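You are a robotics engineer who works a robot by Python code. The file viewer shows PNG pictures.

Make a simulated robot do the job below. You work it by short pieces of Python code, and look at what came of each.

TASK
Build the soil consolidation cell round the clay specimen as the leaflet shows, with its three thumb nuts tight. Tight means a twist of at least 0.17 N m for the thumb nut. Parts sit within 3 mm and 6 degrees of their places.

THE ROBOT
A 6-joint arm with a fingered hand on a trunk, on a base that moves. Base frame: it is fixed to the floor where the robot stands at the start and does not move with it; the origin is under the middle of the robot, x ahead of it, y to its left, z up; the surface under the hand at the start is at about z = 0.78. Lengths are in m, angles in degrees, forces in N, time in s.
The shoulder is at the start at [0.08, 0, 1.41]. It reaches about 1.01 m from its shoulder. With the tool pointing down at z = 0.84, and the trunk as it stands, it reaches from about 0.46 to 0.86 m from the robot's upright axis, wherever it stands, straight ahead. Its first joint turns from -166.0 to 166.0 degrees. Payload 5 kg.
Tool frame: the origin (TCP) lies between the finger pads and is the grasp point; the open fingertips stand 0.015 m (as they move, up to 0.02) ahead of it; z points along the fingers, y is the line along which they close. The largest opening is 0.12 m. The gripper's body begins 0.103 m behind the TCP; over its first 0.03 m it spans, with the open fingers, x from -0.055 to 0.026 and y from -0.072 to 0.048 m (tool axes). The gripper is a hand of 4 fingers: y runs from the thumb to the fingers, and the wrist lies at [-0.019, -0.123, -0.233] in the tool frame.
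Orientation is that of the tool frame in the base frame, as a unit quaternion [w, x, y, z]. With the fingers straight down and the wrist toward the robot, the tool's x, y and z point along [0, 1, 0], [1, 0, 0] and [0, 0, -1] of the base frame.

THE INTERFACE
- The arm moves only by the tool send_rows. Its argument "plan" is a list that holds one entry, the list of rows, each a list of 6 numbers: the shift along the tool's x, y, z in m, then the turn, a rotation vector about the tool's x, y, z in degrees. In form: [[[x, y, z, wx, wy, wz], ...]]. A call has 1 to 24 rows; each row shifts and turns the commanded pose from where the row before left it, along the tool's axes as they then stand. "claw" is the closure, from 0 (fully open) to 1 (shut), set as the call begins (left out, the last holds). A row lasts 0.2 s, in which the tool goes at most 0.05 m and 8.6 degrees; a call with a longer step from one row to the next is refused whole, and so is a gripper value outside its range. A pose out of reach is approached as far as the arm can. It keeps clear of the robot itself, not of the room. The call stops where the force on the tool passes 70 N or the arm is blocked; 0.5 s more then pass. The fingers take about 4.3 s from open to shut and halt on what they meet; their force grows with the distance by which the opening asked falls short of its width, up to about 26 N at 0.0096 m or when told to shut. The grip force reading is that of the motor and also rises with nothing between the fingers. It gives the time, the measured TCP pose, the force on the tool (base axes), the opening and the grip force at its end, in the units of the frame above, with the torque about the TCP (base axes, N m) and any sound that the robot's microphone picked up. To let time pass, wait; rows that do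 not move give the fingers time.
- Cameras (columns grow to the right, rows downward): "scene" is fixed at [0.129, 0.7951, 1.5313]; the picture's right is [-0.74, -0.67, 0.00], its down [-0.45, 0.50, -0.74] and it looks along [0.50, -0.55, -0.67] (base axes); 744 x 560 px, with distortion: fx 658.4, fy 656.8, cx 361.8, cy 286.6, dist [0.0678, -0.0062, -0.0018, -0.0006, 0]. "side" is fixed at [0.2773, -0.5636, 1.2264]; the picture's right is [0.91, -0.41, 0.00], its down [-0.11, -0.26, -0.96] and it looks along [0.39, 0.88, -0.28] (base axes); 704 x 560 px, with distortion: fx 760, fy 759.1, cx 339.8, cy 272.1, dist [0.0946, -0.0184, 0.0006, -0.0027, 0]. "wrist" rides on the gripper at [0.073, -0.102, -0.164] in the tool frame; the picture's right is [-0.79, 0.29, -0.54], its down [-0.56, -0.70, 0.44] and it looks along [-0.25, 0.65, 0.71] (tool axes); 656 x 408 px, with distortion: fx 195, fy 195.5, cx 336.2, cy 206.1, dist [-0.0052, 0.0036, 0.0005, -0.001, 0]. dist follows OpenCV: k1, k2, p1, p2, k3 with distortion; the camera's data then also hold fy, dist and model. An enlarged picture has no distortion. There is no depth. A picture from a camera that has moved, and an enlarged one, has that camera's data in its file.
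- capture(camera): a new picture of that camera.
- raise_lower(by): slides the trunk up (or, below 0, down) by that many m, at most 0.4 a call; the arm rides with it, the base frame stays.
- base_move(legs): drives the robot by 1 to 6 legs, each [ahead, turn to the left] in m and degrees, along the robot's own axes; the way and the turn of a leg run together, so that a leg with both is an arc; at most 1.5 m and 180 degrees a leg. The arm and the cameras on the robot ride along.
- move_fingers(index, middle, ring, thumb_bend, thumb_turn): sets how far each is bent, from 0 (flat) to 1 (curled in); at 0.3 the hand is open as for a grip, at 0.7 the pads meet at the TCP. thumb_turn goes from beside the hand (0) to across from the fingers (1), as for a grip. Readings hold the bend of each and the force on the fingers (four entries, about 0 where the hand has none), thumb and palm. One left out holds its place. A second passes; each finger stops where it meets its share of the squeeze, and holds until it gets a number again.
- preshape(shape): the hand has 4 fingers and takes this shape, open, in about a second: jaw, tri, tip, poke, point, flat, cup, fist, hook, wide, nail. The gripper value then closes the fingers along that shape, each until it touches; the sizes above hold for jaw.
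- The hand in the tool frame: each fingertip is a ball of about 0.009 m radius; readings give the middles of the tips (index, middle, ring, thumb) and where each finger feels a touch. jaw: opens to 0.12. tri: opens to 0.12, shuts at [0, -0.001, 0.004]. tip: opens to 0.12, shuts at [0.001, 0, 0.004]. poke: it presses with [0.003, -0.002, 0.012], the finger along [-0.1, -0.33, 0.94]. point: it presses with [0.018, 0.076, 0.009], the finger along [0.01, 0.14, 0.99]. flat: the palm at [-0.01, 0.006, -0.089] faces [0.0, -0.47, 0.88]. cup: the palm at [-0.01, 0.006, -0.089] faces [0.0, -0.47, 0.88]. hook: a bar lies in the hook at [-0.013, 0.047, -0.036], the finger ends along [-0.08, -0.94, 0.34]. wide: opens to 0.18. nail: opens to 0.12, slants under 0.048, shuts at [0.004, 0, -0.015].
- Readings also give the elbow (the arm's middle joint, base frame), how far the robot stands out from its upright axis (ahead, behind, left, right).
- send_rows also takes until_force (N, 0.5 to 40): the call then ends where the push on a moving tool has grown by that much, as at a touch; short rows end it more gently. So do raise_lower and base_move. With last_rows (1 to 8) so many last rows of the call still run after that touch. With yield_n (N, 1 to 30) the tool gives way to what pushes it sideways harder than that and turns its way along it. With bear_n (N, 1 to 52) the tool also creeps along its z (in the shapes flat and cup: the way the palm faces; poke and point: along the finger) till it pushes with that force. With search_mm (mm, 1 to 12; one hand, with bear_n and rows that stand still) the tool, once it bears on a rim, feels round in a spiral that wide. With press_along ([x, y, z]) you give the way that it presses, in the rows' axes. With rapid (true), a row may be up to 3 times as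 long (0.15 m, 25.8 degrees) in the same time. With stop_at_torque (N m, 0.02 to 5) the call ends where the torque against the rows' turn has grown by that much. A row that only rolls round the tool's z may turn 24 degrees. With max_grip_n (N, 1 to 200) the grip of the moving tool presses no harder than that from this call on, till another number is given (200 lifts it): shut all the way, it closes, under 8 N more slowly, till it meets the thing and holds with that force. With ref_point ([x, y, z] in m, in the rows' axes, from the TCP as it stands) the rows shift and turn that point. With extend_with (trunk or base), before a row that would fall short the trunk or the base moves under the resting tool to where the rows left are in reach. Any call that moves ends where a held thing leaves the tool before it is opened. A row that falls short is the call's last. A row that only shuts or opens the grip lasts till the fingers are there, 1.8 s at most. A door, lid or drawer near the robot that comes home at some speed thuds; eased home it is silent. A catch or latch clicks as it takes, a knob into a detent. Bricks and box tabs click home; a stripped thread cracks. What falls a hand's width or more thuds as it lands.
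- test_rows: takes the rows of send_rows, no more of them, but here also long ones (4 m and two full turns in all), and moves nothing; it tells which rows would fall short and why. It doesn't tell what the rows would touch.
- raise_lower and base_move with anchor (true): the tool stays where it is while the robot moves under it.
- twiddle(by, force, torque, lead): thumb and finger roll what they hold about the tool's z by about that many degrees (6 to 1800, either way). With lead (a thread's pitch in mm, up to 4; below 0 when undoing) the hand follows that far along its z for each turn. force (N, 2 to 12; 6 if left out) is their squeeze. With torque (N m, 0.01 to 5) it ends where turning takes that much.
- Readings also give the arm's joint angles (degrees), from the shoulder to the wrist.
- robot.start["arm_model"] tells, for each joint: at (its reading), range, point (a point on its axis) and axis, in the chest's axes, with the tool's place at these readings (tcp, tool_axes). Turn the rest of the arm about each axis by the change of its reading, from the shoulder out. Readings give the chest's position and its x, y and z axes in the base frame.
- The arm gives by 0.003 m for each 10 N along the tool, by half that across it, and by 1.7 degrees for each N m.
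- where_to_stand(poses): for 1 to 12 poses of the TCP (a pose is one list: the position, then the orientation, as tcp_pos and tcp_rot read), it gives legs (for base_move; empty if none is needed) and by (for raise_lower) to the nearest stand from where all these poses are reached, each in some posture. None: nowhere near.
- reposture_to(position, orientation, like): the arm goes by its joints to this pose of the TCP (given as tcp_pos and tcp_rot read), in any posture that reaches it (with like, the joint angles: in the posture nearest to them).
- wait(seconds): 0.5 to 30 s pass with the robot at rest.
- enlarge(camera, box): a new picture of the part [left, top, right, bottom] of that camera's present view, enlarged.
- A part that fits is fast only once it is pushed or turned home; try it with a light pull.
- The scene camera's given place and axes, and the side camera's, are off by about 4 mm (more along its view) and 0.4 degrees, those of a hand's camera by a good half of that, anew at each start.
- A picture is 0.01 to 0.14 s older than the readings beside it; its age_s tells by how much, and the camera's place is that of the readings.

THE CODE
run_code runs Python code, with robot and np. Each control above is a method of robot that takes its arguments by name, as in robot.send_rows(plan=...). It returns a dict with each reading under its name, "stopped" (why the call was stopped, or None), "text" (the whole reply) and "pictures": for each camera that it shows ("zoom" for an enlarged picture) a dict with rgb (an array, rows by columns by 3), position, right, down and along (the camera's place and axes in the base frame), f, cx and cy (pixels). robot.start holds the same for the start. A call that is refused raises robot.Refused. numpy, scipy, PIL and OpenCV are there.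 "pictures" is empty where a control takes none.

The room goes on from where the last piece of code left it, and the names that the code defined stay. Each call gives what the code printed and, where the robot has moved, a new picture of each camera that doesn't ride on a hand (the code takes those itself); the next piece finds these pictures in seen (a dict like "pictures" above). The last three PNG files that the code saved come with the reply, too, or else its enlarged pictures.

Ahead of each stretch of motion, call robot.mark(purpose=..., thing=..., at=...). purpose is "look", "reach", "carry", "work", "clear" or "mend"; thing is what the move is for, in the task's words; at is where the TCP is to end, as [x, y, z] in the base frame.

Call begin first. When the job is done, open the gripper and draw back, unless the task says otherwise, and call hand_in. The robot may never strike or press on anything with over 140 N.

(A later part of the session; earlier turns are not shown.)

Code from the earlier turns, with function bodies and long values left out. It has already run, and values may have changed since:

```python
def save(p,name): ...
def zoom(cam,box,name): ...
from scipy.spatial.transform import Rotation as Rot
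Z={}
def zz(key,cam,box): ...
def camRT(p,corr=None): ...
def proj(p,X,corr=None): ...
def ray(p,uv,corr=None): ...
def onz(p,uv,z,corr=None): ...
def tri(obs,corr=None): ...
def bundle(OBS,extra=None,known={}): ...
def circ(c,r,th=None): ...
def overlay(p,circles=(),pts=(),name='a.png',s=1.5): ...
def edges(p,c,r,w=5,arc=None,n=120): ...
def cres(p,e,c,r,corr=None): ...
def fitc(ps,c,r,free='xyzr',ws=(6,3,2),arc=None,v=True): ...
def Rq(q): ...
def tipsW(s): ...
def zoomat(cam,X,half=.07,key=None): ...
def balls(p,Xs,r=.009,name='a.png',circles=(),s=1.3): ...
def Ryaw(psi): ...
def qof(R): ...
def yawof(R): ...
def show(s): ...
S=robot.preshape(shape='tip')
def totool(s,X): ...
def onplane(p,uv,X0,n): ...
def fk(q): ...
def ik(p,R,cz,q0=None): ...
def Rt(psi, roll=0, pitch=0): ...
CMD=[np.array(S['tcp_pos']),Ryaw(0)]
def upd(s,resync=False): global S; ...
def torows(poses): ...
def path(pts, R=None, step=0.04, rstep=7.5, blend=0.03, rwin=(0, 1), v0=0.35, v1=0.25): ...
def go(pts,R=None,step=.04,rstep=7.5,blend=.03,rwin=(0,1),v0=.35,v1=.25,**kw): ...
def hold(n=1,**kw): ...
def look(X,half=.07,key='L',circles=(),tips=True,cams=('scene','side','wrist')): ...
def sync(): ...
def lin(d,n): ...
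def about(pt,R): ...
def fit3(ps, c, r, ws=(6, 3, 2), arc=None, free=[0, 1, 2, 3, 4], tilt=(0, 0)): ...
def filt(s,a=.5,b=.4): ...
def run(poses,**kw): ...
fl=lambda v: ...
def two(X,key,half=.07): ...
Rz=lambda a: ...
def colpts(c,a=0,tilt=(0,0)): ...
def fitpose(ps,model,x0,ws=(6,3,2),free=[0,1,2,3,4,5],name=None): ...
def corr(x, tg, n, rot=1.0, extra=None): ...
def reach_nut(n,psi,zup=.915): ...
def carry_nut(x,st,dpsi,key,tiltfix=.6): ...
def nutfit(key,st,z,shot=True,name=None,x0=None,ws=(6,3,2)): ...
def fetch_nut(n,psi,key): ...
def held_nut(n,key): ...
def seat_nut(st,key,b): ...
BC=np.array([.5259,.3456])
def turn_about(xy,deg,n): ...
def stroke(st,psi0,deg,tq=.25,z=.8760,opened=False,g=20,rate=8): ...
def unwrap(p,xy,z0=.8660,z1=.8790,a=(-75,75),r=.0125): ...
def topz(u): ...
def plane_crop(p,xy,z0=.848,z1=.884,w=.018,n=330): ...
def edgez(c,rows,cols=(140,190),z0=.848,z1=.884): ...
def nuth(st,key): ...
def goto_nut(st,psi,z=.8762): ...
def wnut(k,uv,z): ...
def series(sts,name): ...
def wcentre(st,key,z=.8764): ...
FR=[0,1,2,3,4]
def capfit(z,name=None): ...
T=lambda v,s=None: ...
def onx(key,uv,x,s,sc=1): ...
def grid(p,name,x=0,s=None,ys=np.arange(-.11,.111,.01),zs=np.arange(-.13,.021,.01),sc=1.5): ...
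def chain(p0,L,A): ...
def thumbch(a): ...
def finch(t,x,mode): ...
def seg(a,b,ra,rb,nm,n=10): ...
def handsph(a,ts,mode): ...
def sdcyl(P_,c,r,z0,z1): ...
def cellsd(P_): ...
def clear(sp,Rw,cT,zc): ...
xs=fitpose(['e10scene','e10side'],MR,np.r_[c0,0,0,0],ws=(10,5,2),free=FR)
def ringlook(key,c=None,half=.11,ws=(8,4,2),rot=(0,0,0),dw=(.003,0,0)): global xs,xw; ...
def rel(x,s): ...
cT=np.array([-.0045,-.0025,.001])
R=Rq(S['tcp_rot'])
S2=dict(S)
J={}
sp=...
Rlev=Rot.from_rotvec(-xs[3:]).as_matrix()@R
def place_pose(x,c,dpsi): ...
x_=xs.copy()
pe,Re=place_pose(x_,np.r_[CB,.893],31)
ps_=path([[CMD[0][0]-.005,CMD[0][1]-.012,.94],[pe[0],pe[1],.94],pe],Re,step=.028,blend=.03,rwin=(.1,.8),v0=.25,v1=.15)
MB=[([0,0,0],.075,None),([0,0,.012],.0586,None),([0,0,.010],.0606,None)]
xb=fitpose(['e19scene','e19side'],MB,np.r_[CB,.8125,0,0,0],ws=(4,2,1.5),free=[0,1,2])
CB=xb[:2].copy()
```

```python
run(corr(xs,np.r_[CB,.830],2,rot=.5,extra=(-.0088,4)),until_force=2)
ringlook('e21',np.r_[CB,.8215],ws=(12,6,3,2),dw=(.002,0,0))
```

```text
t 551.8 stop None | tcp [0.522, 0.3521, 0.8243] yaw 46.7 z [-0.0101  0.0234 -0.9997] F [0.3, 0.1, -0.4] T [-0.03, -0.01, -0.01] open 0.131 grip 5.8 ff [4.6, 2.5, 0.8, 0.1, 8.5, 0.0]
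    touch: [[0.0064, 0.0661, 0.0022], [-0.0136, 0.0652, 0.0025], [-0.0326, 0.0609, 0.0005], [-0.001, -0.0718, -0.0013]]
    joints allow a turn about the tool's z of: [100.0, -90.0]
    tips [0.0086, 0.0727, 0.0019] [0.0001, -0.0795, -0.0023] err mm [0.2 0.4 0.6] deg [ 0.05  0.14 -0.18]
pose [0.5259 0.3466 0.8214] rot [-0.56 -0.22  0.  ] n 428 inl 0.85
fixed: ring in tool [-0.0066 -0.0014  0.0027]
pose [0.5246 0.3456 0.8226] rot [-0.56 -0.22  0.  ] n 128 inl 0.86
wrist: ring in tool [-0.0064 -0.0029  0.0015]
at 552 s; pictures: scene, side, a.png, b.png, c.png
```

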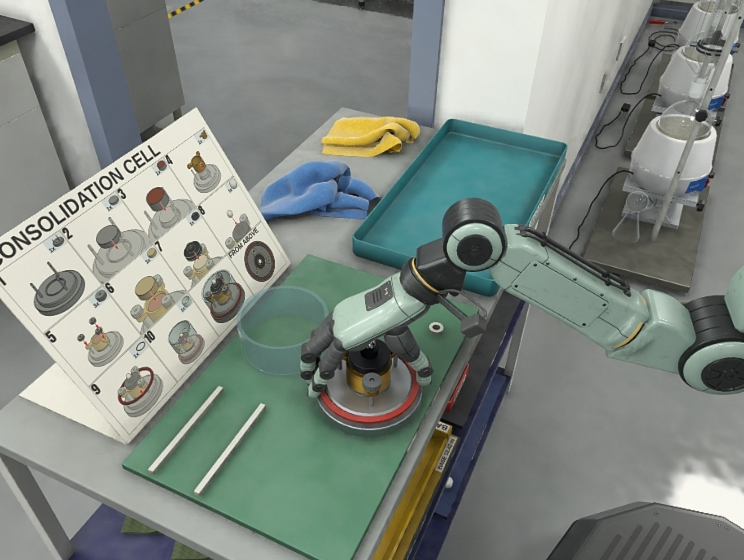

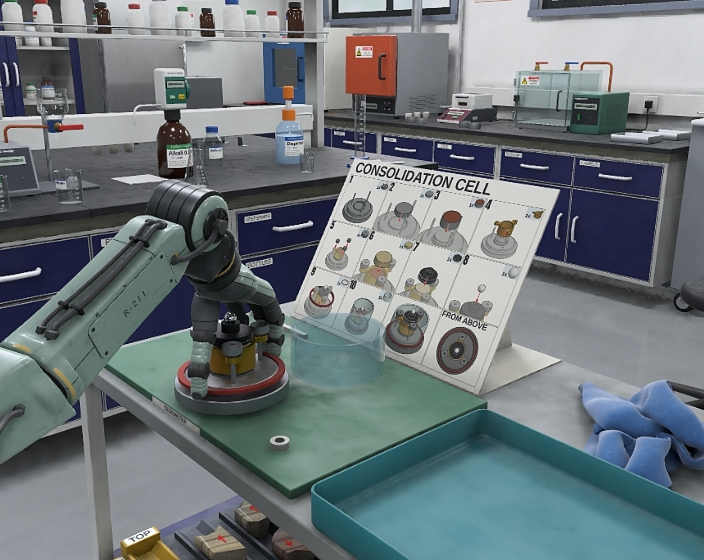

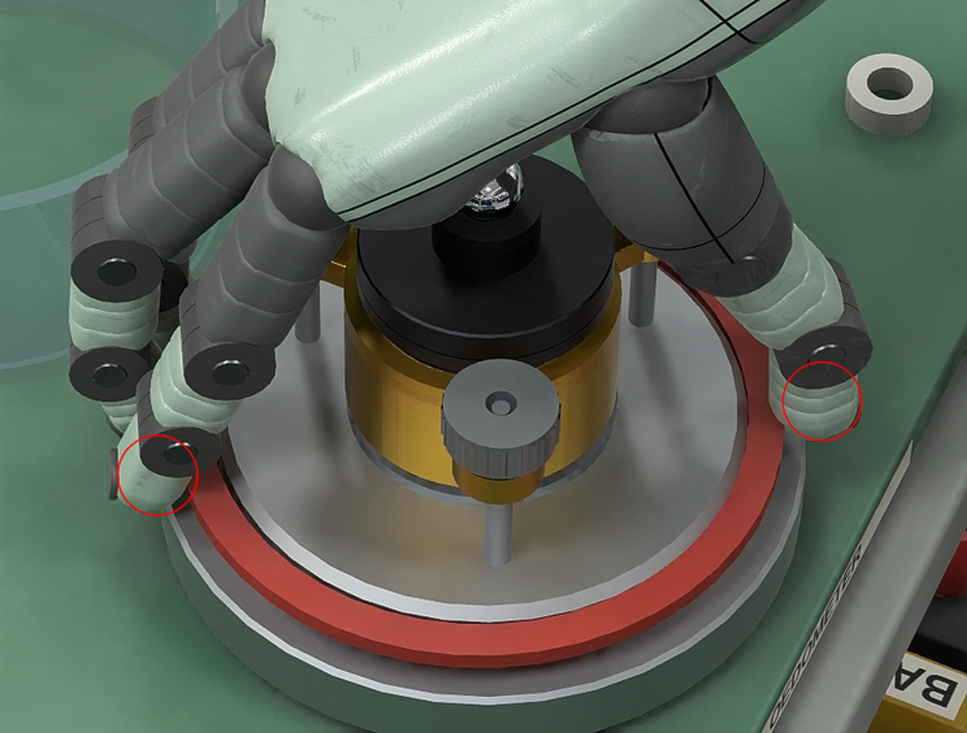

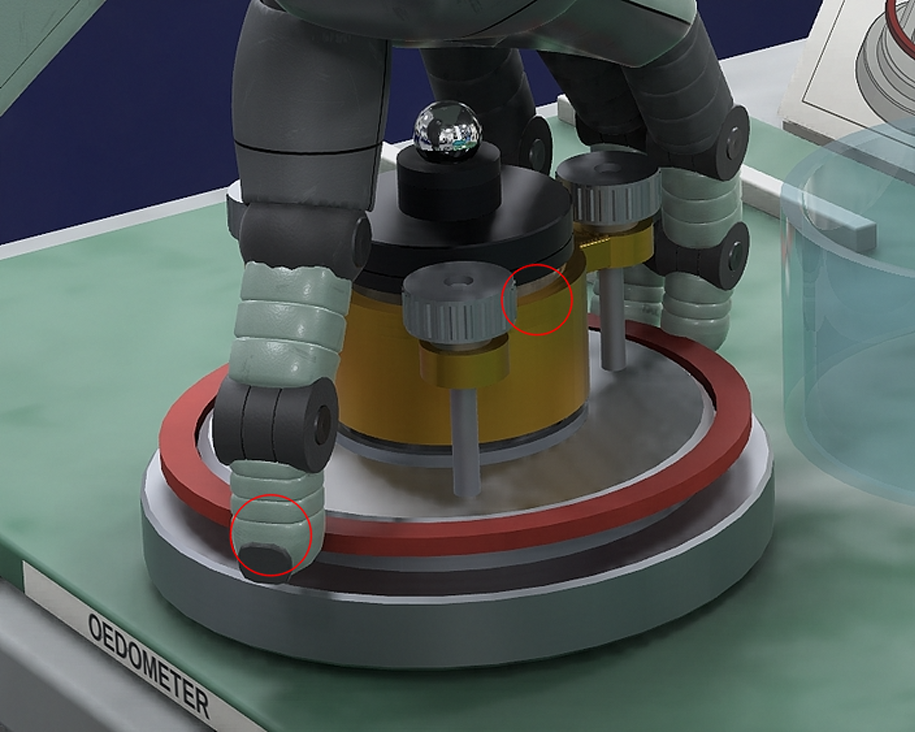

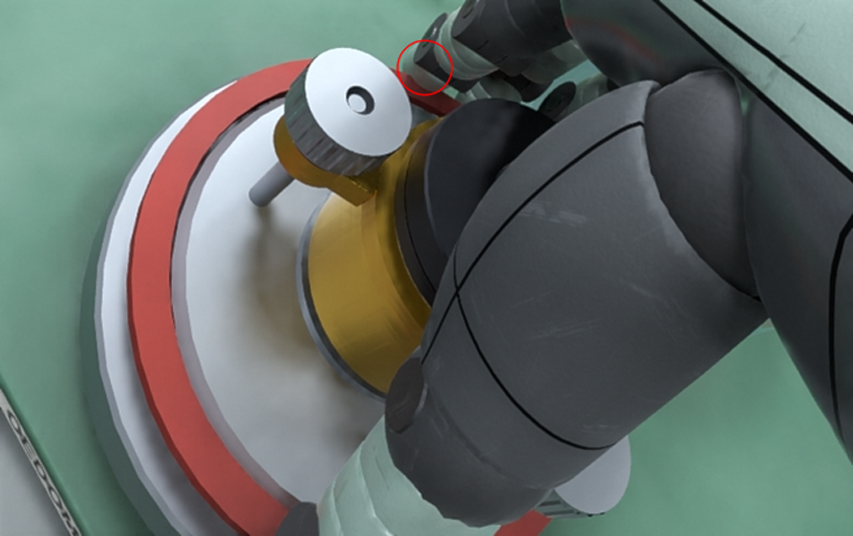

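```python
R=Rq(S['tcp_rot']);cT=np.array([-.0048,-.0025,.0015])
S2=dict(S);S2['tcp_pos']=xs[:3]-R@cT
WC=np.array([.685,.3583])
d_=onx('e21side',(738,257),-.047,S2,1.3);print('ring DIP face',d_)
for dy in (0,8,11,14,18):
    X=T((d_+[0,dy+10,0])/1000,S2);X2=T((d_+[0,dy+5,0])/1000,S2);print(dy,X,np.linalg.norm(X[:2]-WC)-.067,np.linalg.norm(X2[:2]-WC)-.067)
s15=dict(Z['e15side']['S']);s15['tcp_pos']=np.array(s15['tcp_pos'])+[.003,0,-.001]
tM=onx('e15side',(295,235),-.0155,s15,1.3);tI=onx('e15side',(193,388),-.013,s15,1.3);print(tM,tI,onx('e15side',(850,262),-.047,s15,1.3));tM[0]=0;tI[0]=0
sp2=seg(np.array([0,-41,-100.]),tM,18,16,'meta')+seg(tM,tI,15,13,'thp')
for h in (4,6.4,12,20): print(h,clear(sp2,R,cT*1000,815+h)[:3],clear(sp,R,cT*1000,815+h)[:3])
```

```text
ring DIP face [-47.      68.8403 -20.7977]
0 [0.6126 0.3763 0.8435] 0.00761272659725451 0.010187154143217886
8 [0.6181 0.3821 0.8436] 0.004033597111742379 0.006188645649082086
11 [0.6201 0.3843 0.8436] 0.0028805117109683698 0.004861637209107303
14 [0.6222 0.3865 0.8437] 0.001838928551339561 0.003637172377976866
18 [0.6249 0.3894 0.8437] 0.0006324241147777632 0.002173411789006166
[-15.5    -50.5097 -62.4096] [-13.     -77.8268 -31.0191] [-47.      85.8614 -33.6986]
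4 [(-0.2, 'nutC', 'meta'), (4.7, 'cap', 'meta'), (10.8, 'collar', 'meta')] [(1.9, 'nutA', 'rng'), (5.6, 'nutC', 'meta'), (7.9, 'cap', 'idx')]
6.4 [(0.9, 'nutC', 'meta'), (5.3, 'cap', 'meta'), (12.7, 'collar', 'meta')] [(3.3, 'nutA', 'rng'), (7.0, 'nutC', 'meta'), (8.8, 'cap', 'idx')]
12 [(4.2, 'nutC', 'thp'), (7.7, 'cap', 'meta'), (17.2, 'collar', 'thp')] [(6.2, 'nutA', 'rng'), (9.1, 'nutC', 'thp'), (11.3, 'cap', 'idx')]
20 [(8.0, 'nutC', 'thp'), (12.7, 'cap', 'meta'), (21.6, 'boss', 'meta')] [(7.6, 'nutA', 'rng2'), (12.3, 'nutC', 'thp'), (14.7, 'cap', 'idx')]
at 552 s; pictures: none, as the robot has not moved
```

```python
robot.mark(purpose="clear",thing="seal ring",at=fl(CMD[0]+[0,0,.115]))
hold(1,claw=.205)
print(S['fingertips'])
ringlook('e22',np.r_[CB,.815],ws=(12,6,3,2),dw=(.002,0,0))
```

```text
t 553.3 stop None | tcp [0.522, 0.3522, 0.8243] yaw 46.7 z [-0.0075  0.0245 -0.9997] F [0.1, 0.5, -0.3] T [-0.02, -0.01, -0.02] open 0.1449 grip 0.2 ff [0.0, 0.0, 0.1, 0.0, 0.1, 0.0]
    mean force: [-0.06, -0.49, 0.14]
    joints allow a turn about the tool's z of: [100.0, -90.0]
    tips [0.0081, 0.081, -0.0036] [0.001, -0.0817, -0.005] err mm [0.1 0.3 0.3] deg [ 0.09 -0.06 -0.11]
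[[0.0081, 0.081, -0.0036], [-0.014, 0.0815, -0.0031], [-0.0355, 0.0808, -0.006], [0.001, -0.0817, -0.005]]
pose [0.5256 0.3465 0.8146] rot [ 0.28 -0.04  0.  ] n 427 inl 0.79
fixed: ring in tool [-0.0068 -0.0018  0.0095]
pose [0.5244 0.3457 0.8153] rot [ 0.28 -0.04  0.  ] n 114 inl 0.81
wrist: ring in tool [-0.0064 -0.0032  0.0088]
at 553 s; pictures: scene, side, a.png, b.png, c.png
```

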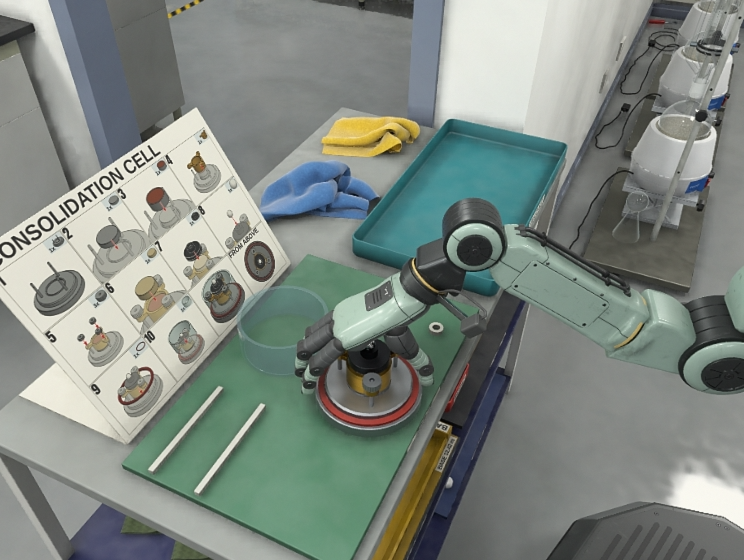

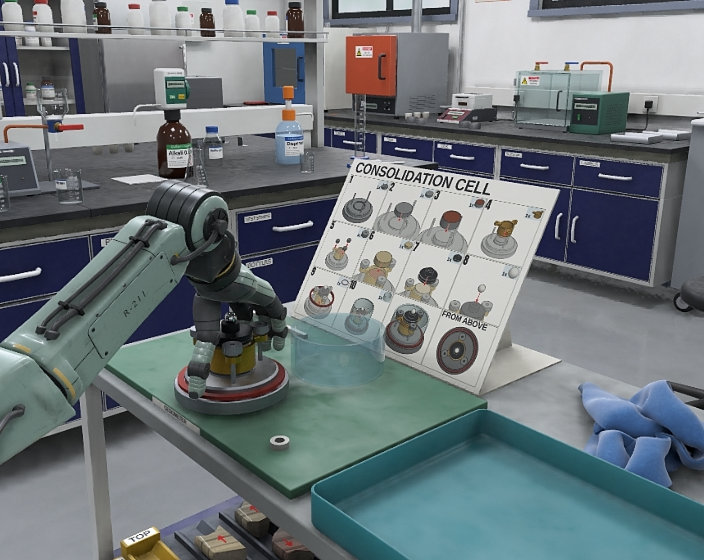

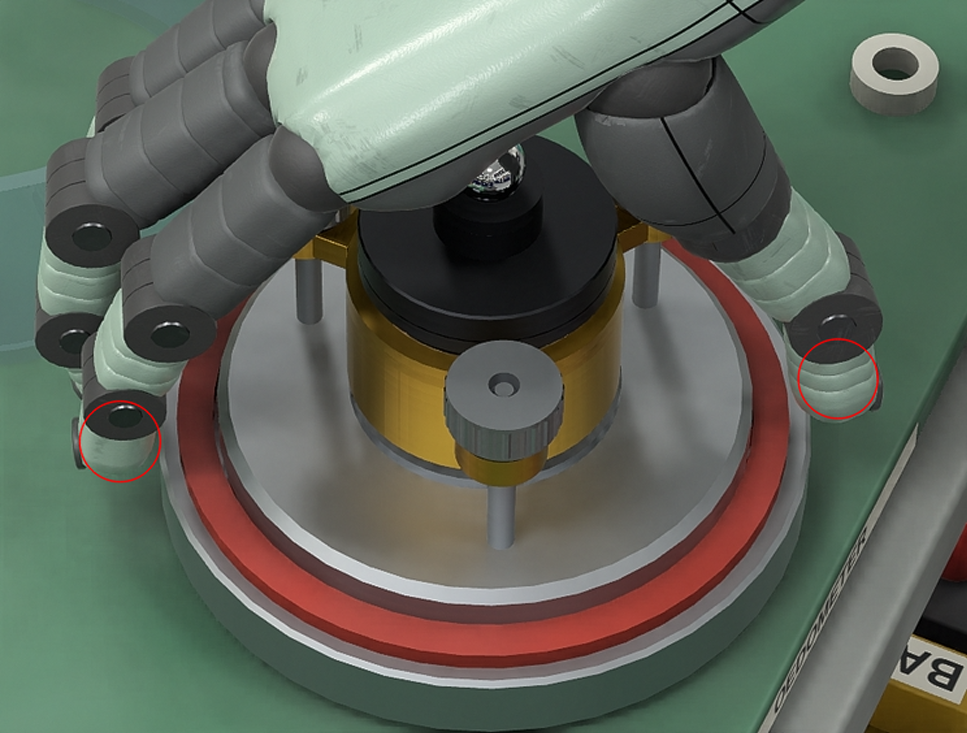

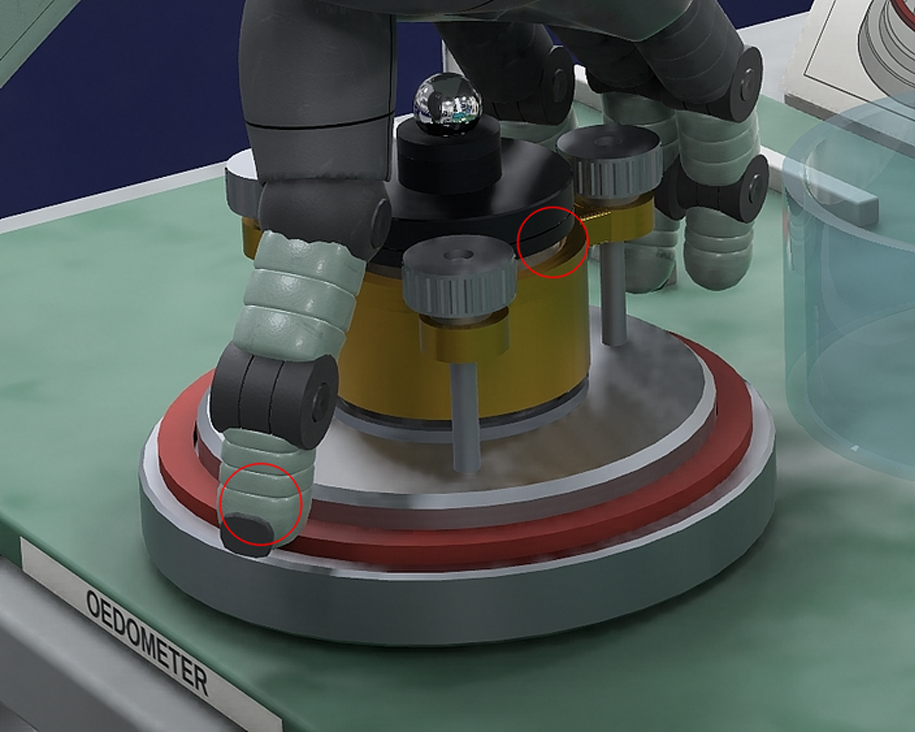

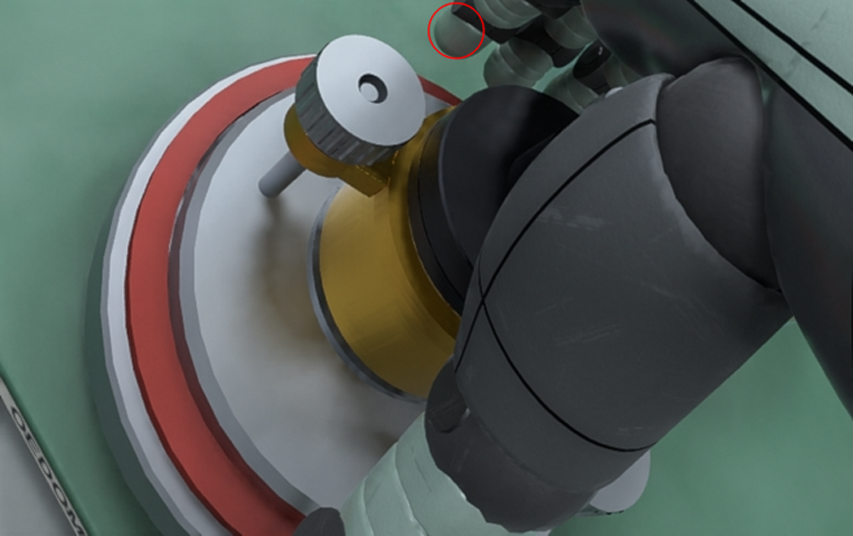

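```python
Rw_=Rt(47,0,-.5)
WT=np.r_[WC,.8523]
tgw=np.r_[WC,.843]-Rw_@np.array([-.005,-.002,0])-np.array([.002,0,0])
run([(CMD[0]+[0,0,z],CMD[1]) for z in (.004,.011,.021,.035,.053)]+[(p,Rr) for p,Rr in []]) if False else None
robot.mark(purpose="reach",thing="clear wall",at=fl(tgw))
ps_=path([CMD[0]+[0,0,.118],[tgw[0],tgw[1],.942],tgw+[0,0,.032]],Rw_,step=.028,blend=.035,rwin=(.3,.8),v0=.15,v1=.2)
print(np.array([p for p,_ in ps_]).round(3),robot.test_rows(plan=[torows(ps_)])['text'])
run(ps_)
look(WT,.11,'f1')
MW=[([0,0,0],.067,None),([0,0,0],.0615,None),([0,0,-.0598],.067,(-75,75))]
xs=fitpose(['f1scene','f1side'],MW,np.r_[WT,0,0,0],ws=(6,3,2),free=FR)
xw=fitpose(['f1wrist'],MW,xs-np.r_[.003,0,0,0,0,0],ws=(10,5,3,2),free=[0,1,2]);print(totool(S,xs[:3]),totool(S,xw[:3]))
```

```text
[[0.522 0.352 0.828]
 [0.522 0.352 0.841]
 [0.522 0.352 0.862]
 [0.522 0.352 0.889]
 [0.523 0.352 0.916]
 [0.536 0.353 0.938]
 [0.562 0.355 0.942]
 [0.589 0.357 0.942]
 [0.615 0.359 0.942]
 [0.642 0.36  0.942]
 [0.667 0.362 0.937]
 [0.68  0.363 0.915]
 [0.681 0.363 0.894]
 [0.681 0.363 0.88 ]
 [0.681 0.363 0.875]] every row is in reach
fingertips at the last pose, as now bent (base frame): [[0.729, 0.428, 0.879], [0.746, 0.413, 0.878], [0.762, 0.398, 0.881], [0.624, 0.304, 0.878]]
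t 556.6 stop None | tcp [0.6795, 0.3645, 0.8737] yaw 47.2 z [ 0.0011  0.0082 -1.    ] F [-0.5, 0.2, -0.5] T [0.0, -0.02, 0.0] open 0.1448 grip 0.0 ff [0.0, 0.0, 0.1, 0.0, 0.1, 0.0]
    joints allow a turn about the tool's z of: [120.0, -70.0]
    tips [0.0081, 0.081, -0.0036] [-0.0006, -0.0813, -0.0054] err mm [-1.2  1.3 -1.3] deg [0.1  0.28 0.19]
pose [0.6848 0.3583 0.8525] rot [ 0.37 -0.09  0.  ] n 636 inl 0.65
pose [0.6817 0.3585 0.8531] rot [ 0.37 -0.09  0.  ] n 195 inl 0.78
[-0.0082 -0.0011  0.0212] [-0.0058 -0.0031  0.0206]
at 557 s; pictures: scene, side, a.png, b.png, c.png
```

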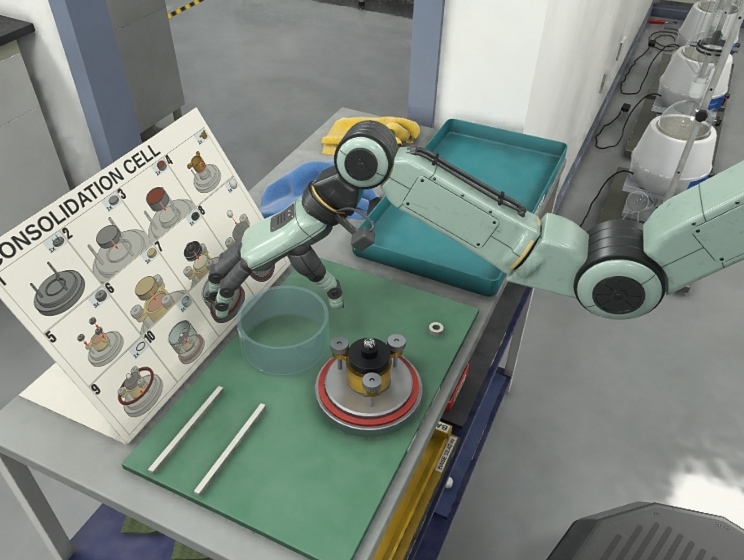

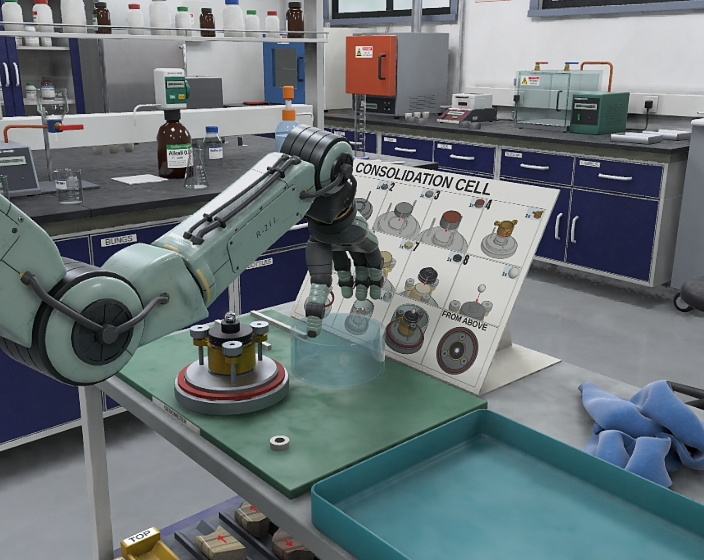

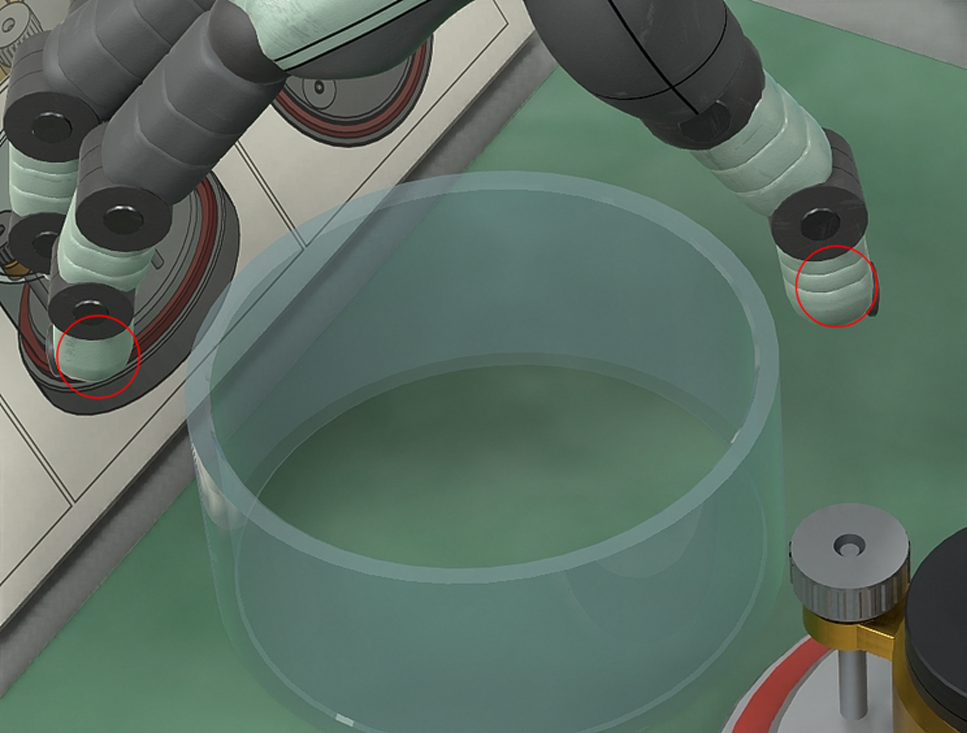

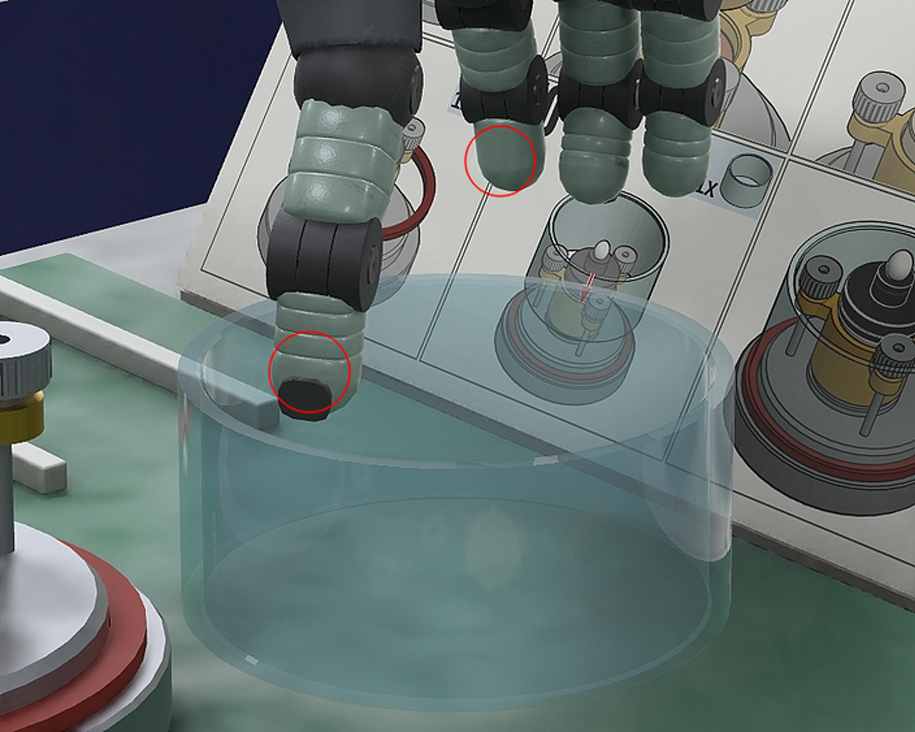

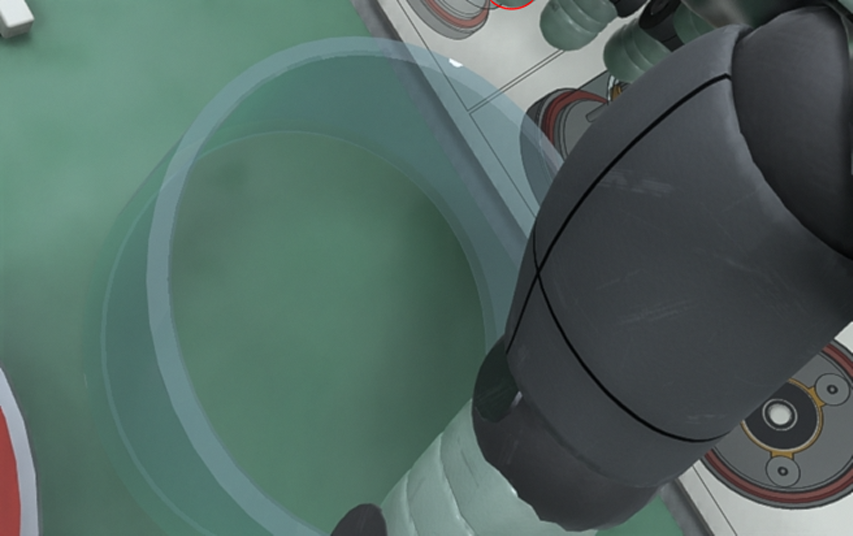

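```python
R=CMD[1]
d=R@np.array([-.0008,-.002,0]);d[2]=0
go([CMD[0]+d+[0,0,-.008],CMD[0]+d+[0,0,-.0305]],step=.008,blend=.004,claw=.185,until_force=2.5)
if not S['stopped']:
    look(WT,.11,'f2')
    xw=fitpose(['f2wrist'],MW,xs-np.r_[.003,0,0,0,0,0],ws=(10,5,3,2),free=[0,1,2]);c_=totool(S,xw[:3]);print(c_)
    if abs(c_[1]+.001)<.0025 and abs(c_[0]+.005)<.003 and -.013<c_[2]<-.007:
        hold(6,claw=1,max_grip_n=7)
    look(WT-[0,0,.015],.11,'f3')
    xs=fitpose(['f3scene','f3side'],MW,np.r_[WT,0,0,0],ws=(10,6,3,2),free=FR);print(rel(xs,S),S['fingertips'])
```

```text
t 558.6 stop None | tcp [0.6799, 0.3617, 0.8428] yaw 47.2 z [ 0.0036  0.0093 -1.    ] F [0.0, 0.3, -0.1] T [0.01, -0.02, -0.01] open 0.1463 grip 0.1 ff [0.0, 0.0, 0.0, 0.0, 0.1, 0.1]
    joints allow a turn about the tool's z of: [110.0, -60.0]
    tips [0.0076, 0.0821, -0.0043] [-0.0003, -0.0837, -0.0058] err mm [ 0.6 -0.1 -1.1] deg [0.13 0.02 0.11]
pose [0.682  0.3579 0.8523] rot [ 0.37 -0.09  0.  ] n 204 inl 0.7
[-0.0041 -0.0013 -0.0095]
t 561.0 stop None | tcp [0.6797, 0.3608, 0.842] yaw 47.2 z [ 0.0022  0.0056 -1.    ] F [0.0, -0.1, 1.2] T [-0.05, 0.05, -0.02] open 0.1291 grip 6.7 ff [6.2, 3.4, 1.1, 0.1, 11.1, 0.0]
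    mean force: [0.2, 0.18, 1.15]
    touch: [[0.0079, 0.0652, -0.0085], [-0.0128, 0.0645, 0.0024], [-0.0314, 0.0599, -0.0002], [0.0008, -0.0664, -0.0089]]
    joints allow a turn about the tool's z of: [110.0, -60.0]
    tips [0.0077, 0.0729, 0.001] [0.0011, -0.0746, 0.0001] err mm [ 0.1 -1.  -1.3] deg [-0.14  0.1   0.07]
pose [0.6846 0.3582 0.8525] rot [0.42 0.07 0.  ] n 608 inl 0.71
(array([ -5.3608,   1.5078, -10.4784]), array([-0.2124,  0.0622])) [[0.0077, 0.0729, 0.001], [-0.0147, 0.0717, 0.0026], [-0.0359, 0.0657, 0.0002], [0.0011, -0.0746, 0.0001]]
at 561 s; pictures: scene, side, a.png, b.png, c.png
```

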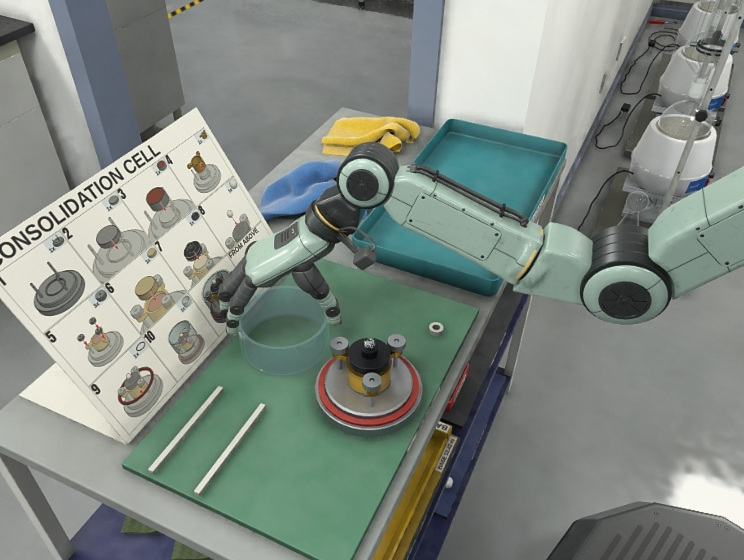

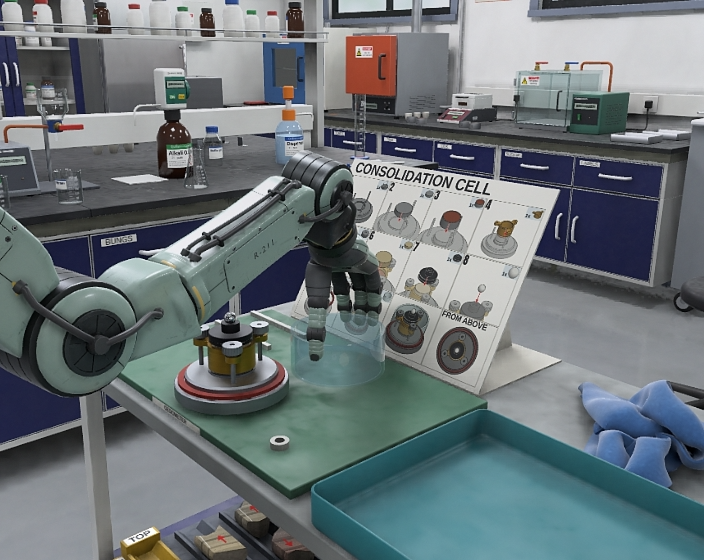

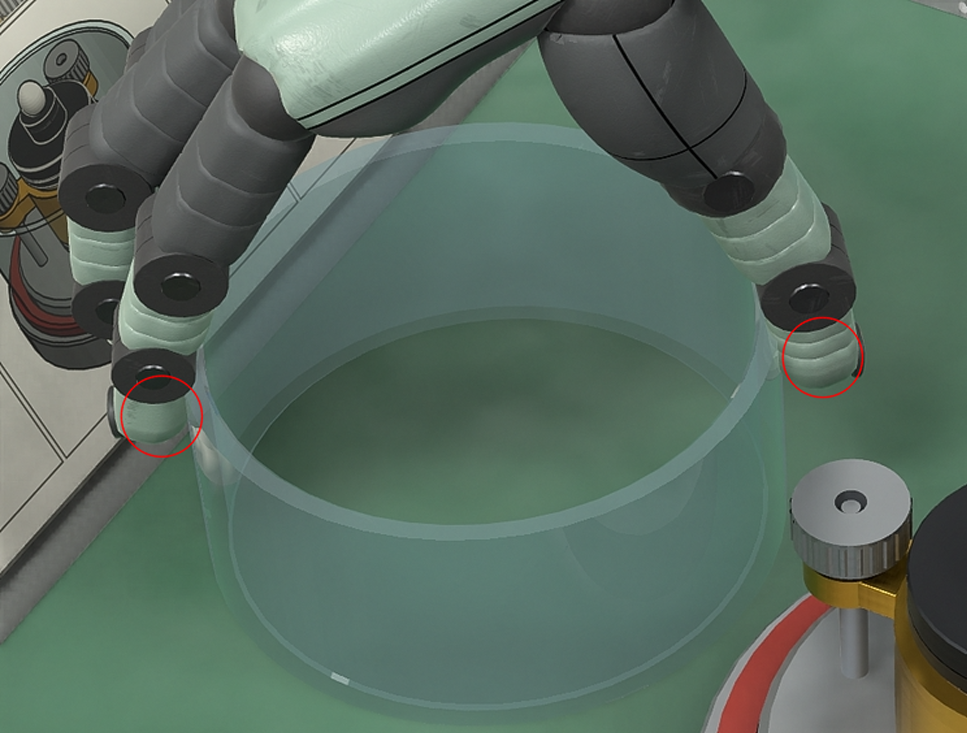

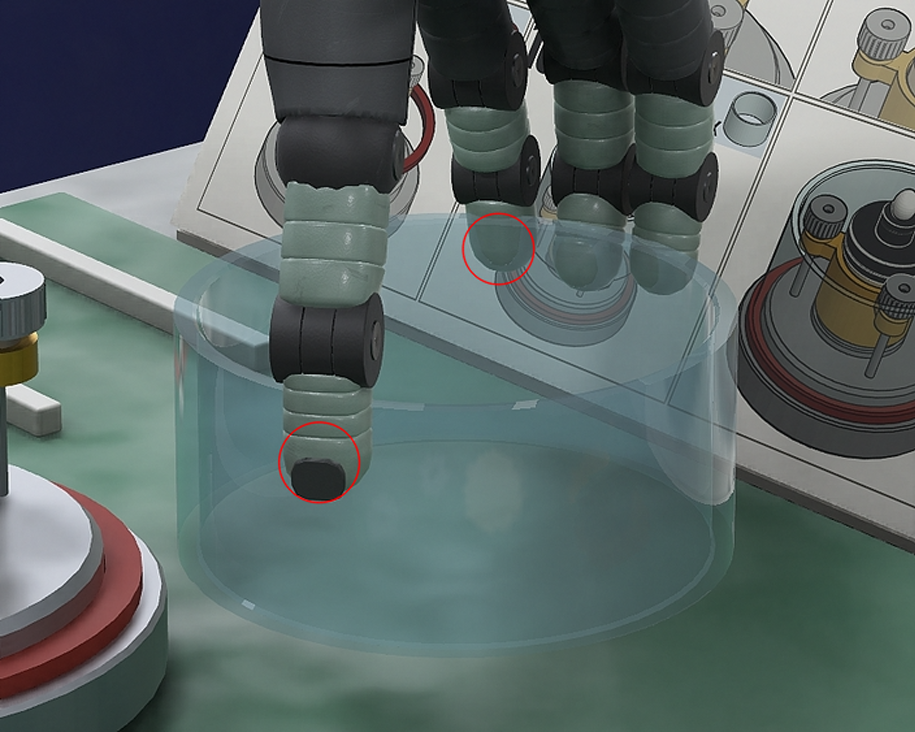

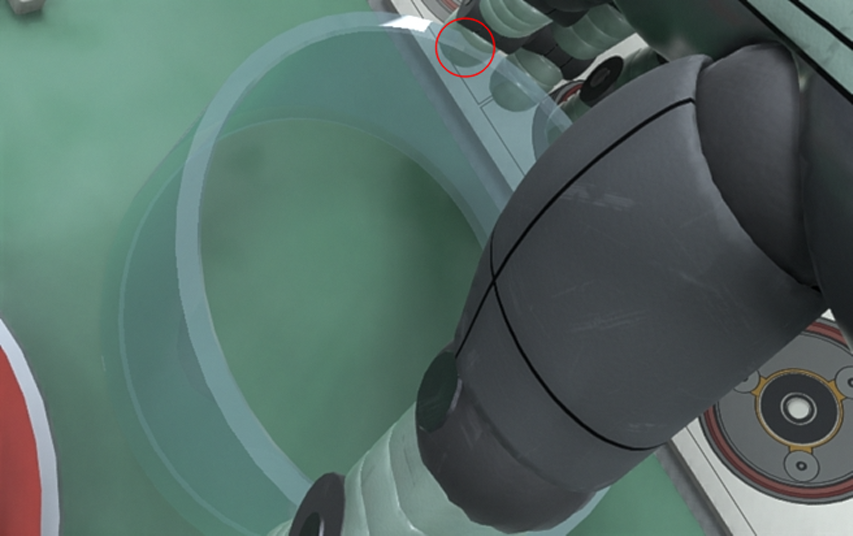

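```python
x3=xs.copy();p3=np.array(S['tcp_pos'])
off=x3[:3]-CMD[0]
pe=np.r_[CB,.8775]-off
robot.mark(purpose="carry",thing="clear wall",at=fl(pe))
for zt in (.972,.980):
    ps_=path([[CMD[0][0],CMD[0][1],zt],[pe[0],pe[1],zt],[pe[0],pe[1],.94]],CMD[1],step=.028,blend=.02,v0=.25,v1=.15)
    print(zt,robot.test_rows(plan=[torows(ps_)])['text'])
go([CMD[0]+[0,0,.02]],step=.008)
look(WT+[0,0,.005],.11,'f4')
xs=fitpose(['f4scene','f4side'],MW,x3+np.r_[np.array(S['tcp_pos'])-p3,0,0,0],ws=(12,8,4,2),free=FR,name=1);print(rel(xs,S),S['fingertips'])
```

```text
0.972 every row is in reach
fingertips at the last pose, as now bent (base frame): [[0.564, 0.408, 0.94], [0.579, 0.392, 0.938], [0.591, 0.373, 0.941], [0.468, 0.295, 0.94]]
0.98 every row is in reach
fingertips at the last pose, as now bent (base frame): [[0.564, 0.408, 0.94], [0.58, 0.393, 0.938], [0.592, 0.373, 0.941], [0.469, 0.295, 0.94]]
t 562.1 stop None | tcp [0.6802, 0.3608, 0.8631] yaw 47.2 z [ 0.0055  0.0086 -0.9999] F [0.4, 0.7, -1.6] T [-0.03, 0.01, -0.01] open 0.129 grip 7.1 ff [5.9, 3.5, 0.9, 0.0, 10.3, 0.0]
    touch: [[0.0076, 0.0652, -0.0085], [-0.0127, 0.0647, 0.0036], [-0.0317, 0.0602, -0.0001], [0.0002, -0.0676, -0.0083]]
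    joints allow a turn about the tool's z of: [110.0, -60.0]
    tips [0.0077, 0.0729, 0.001] [-0.0002, -0.0748, -0.0001] err mm [ 0.5 -0.5  0.4] deg [ 0.09 -0.13  0.04]
pose [0.6847 0.3586 0.8715] rot [1.33 0.88 0.  ] n 678 inl 0.78
(array([-4.7916,  1.5008, -8.426 ]), array([-1.445 ,  0.1949])) [[0.0077, 0.0729, 0.001], [-0.0147, 0.0717, 0.0026], [-0.0348, 0.0671, 0.0007], [-0.0002, -0.0748, -0.0001]]
at 562 s; pictures: scene, side, c.png, a.png, b.png
```

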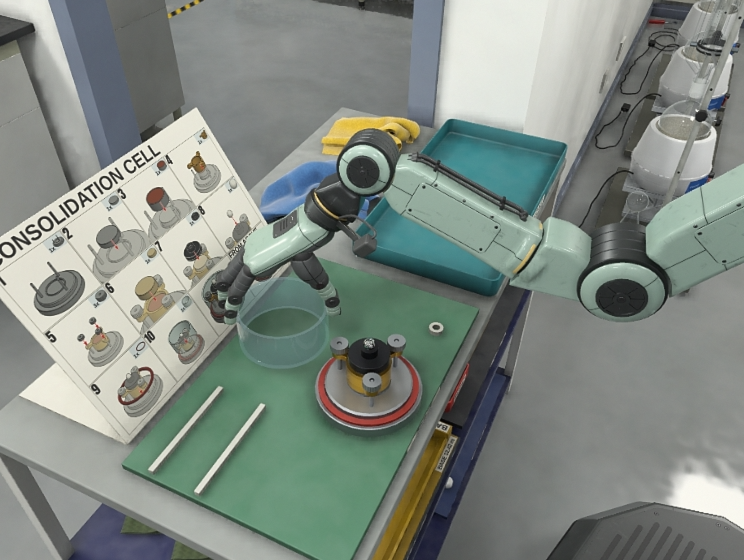

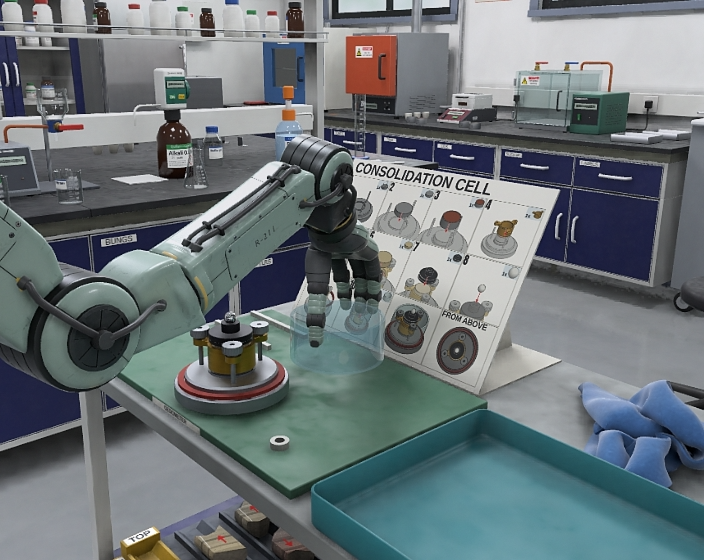

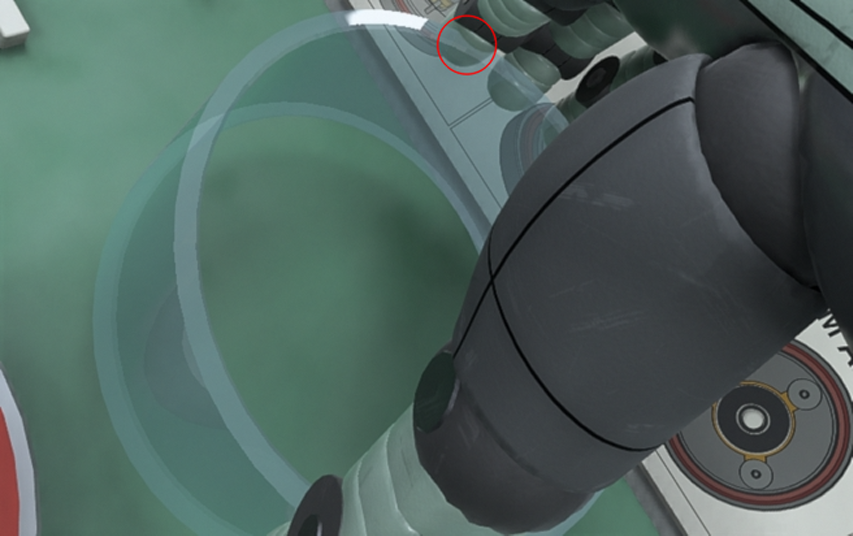

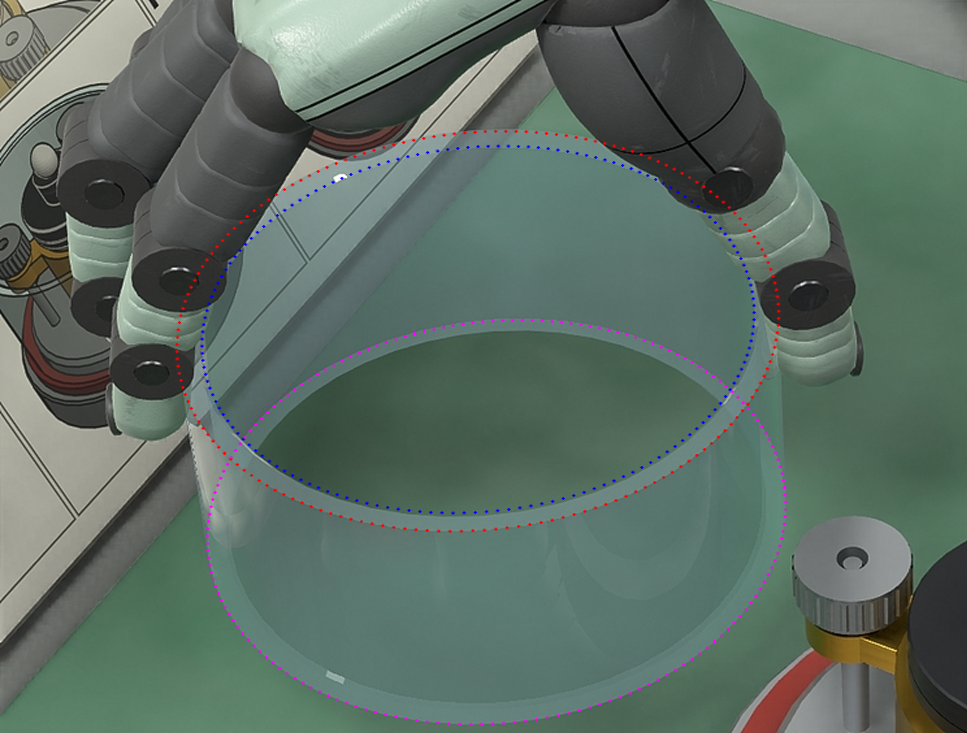

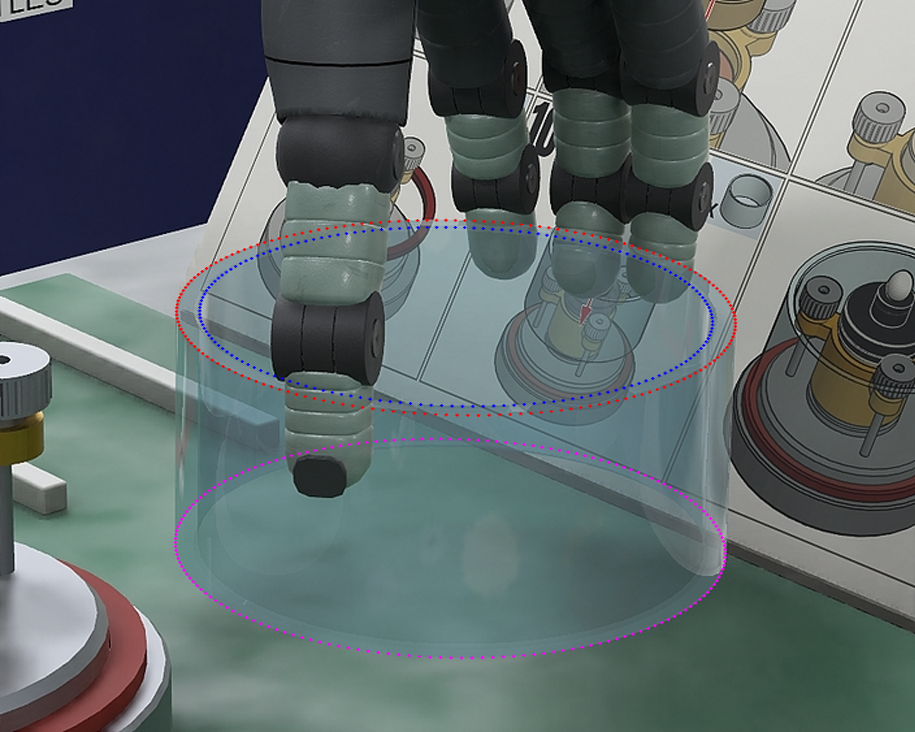

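```python
BIAS=np.radians([.3,0,0])
x_=xs.copy();x_[3:]-=BIAS
pe,Re=place_pose(x_,np.r_[CB,.948],0)
ps_=path([[CMD[0][0],CMD[0][1],.977],[pe[0],pe[1],.977],pe],Re,step=.026,blend=.03,rwin=(.1,.8),v0=.3,v1=.15)
print(np.array([p for p,_ in ps_]).round(3))
run(ps_)
def walllook(key,c,ws=(16,10,5,2),half=.11):
    global xs,xw
    look(np.array(c)-[0,0,.035],half,key,tips=False)
    xs=fitpose([key+'scene',key+'side'],MW,np.r_[c,BIAS],ws=ws,free=FR,name=1)
    x=xs.copy();x[3:]-=BIAS
    bot=xs[:3]+Rot.from_rotvec(xs[3:]).apply([0,0,-.06])
    print('in tool',rel(xs,S),'bottom off mm',((bot[:2]-CB)*1000).round(2),'z',bot[2].round(4),'tilt',np.degrees(x[3:5]).round(2));return np.r_[bot,x[3:]]
xb_=walllook('f5',np.r_[CB,.948])
```

```text
[[0.68  0.361 0.871]
 [0.68  0.361 0.887]
 [0.68  0.361 0.912]
 [0.68  0.361 0.938]
 [0.677 0.361 0.963]
 [0.656 0.359 0.977]
 [0.63  0.357 0.977]
 [0.605 0.355 0.977]
 [0.579 0.353 0.977]
 [0.553 0.351 0.977]
 [0.528 0.349 0.972]
 [0.521 0.348 0.955]
 [0.521 0.348 0.943]
 [0.521 0.348 0.939]]
t 565.1 stop None | tcp [0.5201, 0.3475, 0.94] yaw 46.8 z [ 0.0227 -0.0133 -0.9997] F [0.1, 0.1, -1.3] T [0.0, 0.06, -0.02] open 0.1281 grip 6.9 ff [6.6, 3.9, 0.8, 0.2, 11.0, 0.0]
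    touch: [[0.0077, 0.0647, -0.0068], [-0.0136, 0.0648, 0.0025], [-0.0328, 0.0599, -0.0002], [0.0004, -0.0676, -0.0082]]
    joints allow a turn about the tool's z of: [70.0, -60.0]
    tips [0.0078, 0.073, 0.0019] [-0.0005, -0.0746, -0.0013] err mm [-0.9 -0.8  0.8] deg [-0.16 -0.19 -0.34]
pose [0.5237 0.3449 0.9481] rot [-0.78 -0.84  0.  ] n 700 inl 0.7
in tool (array([-4.6141,  0.6697, -7.9511]), array([-0.3261,  0.3311])) bottom off mm [-1.05 -1.82] z 0.8881 tilt [-1.08 -0.84]
at 565 s; pictures: scene, side, c.png, a.png, b.png
```

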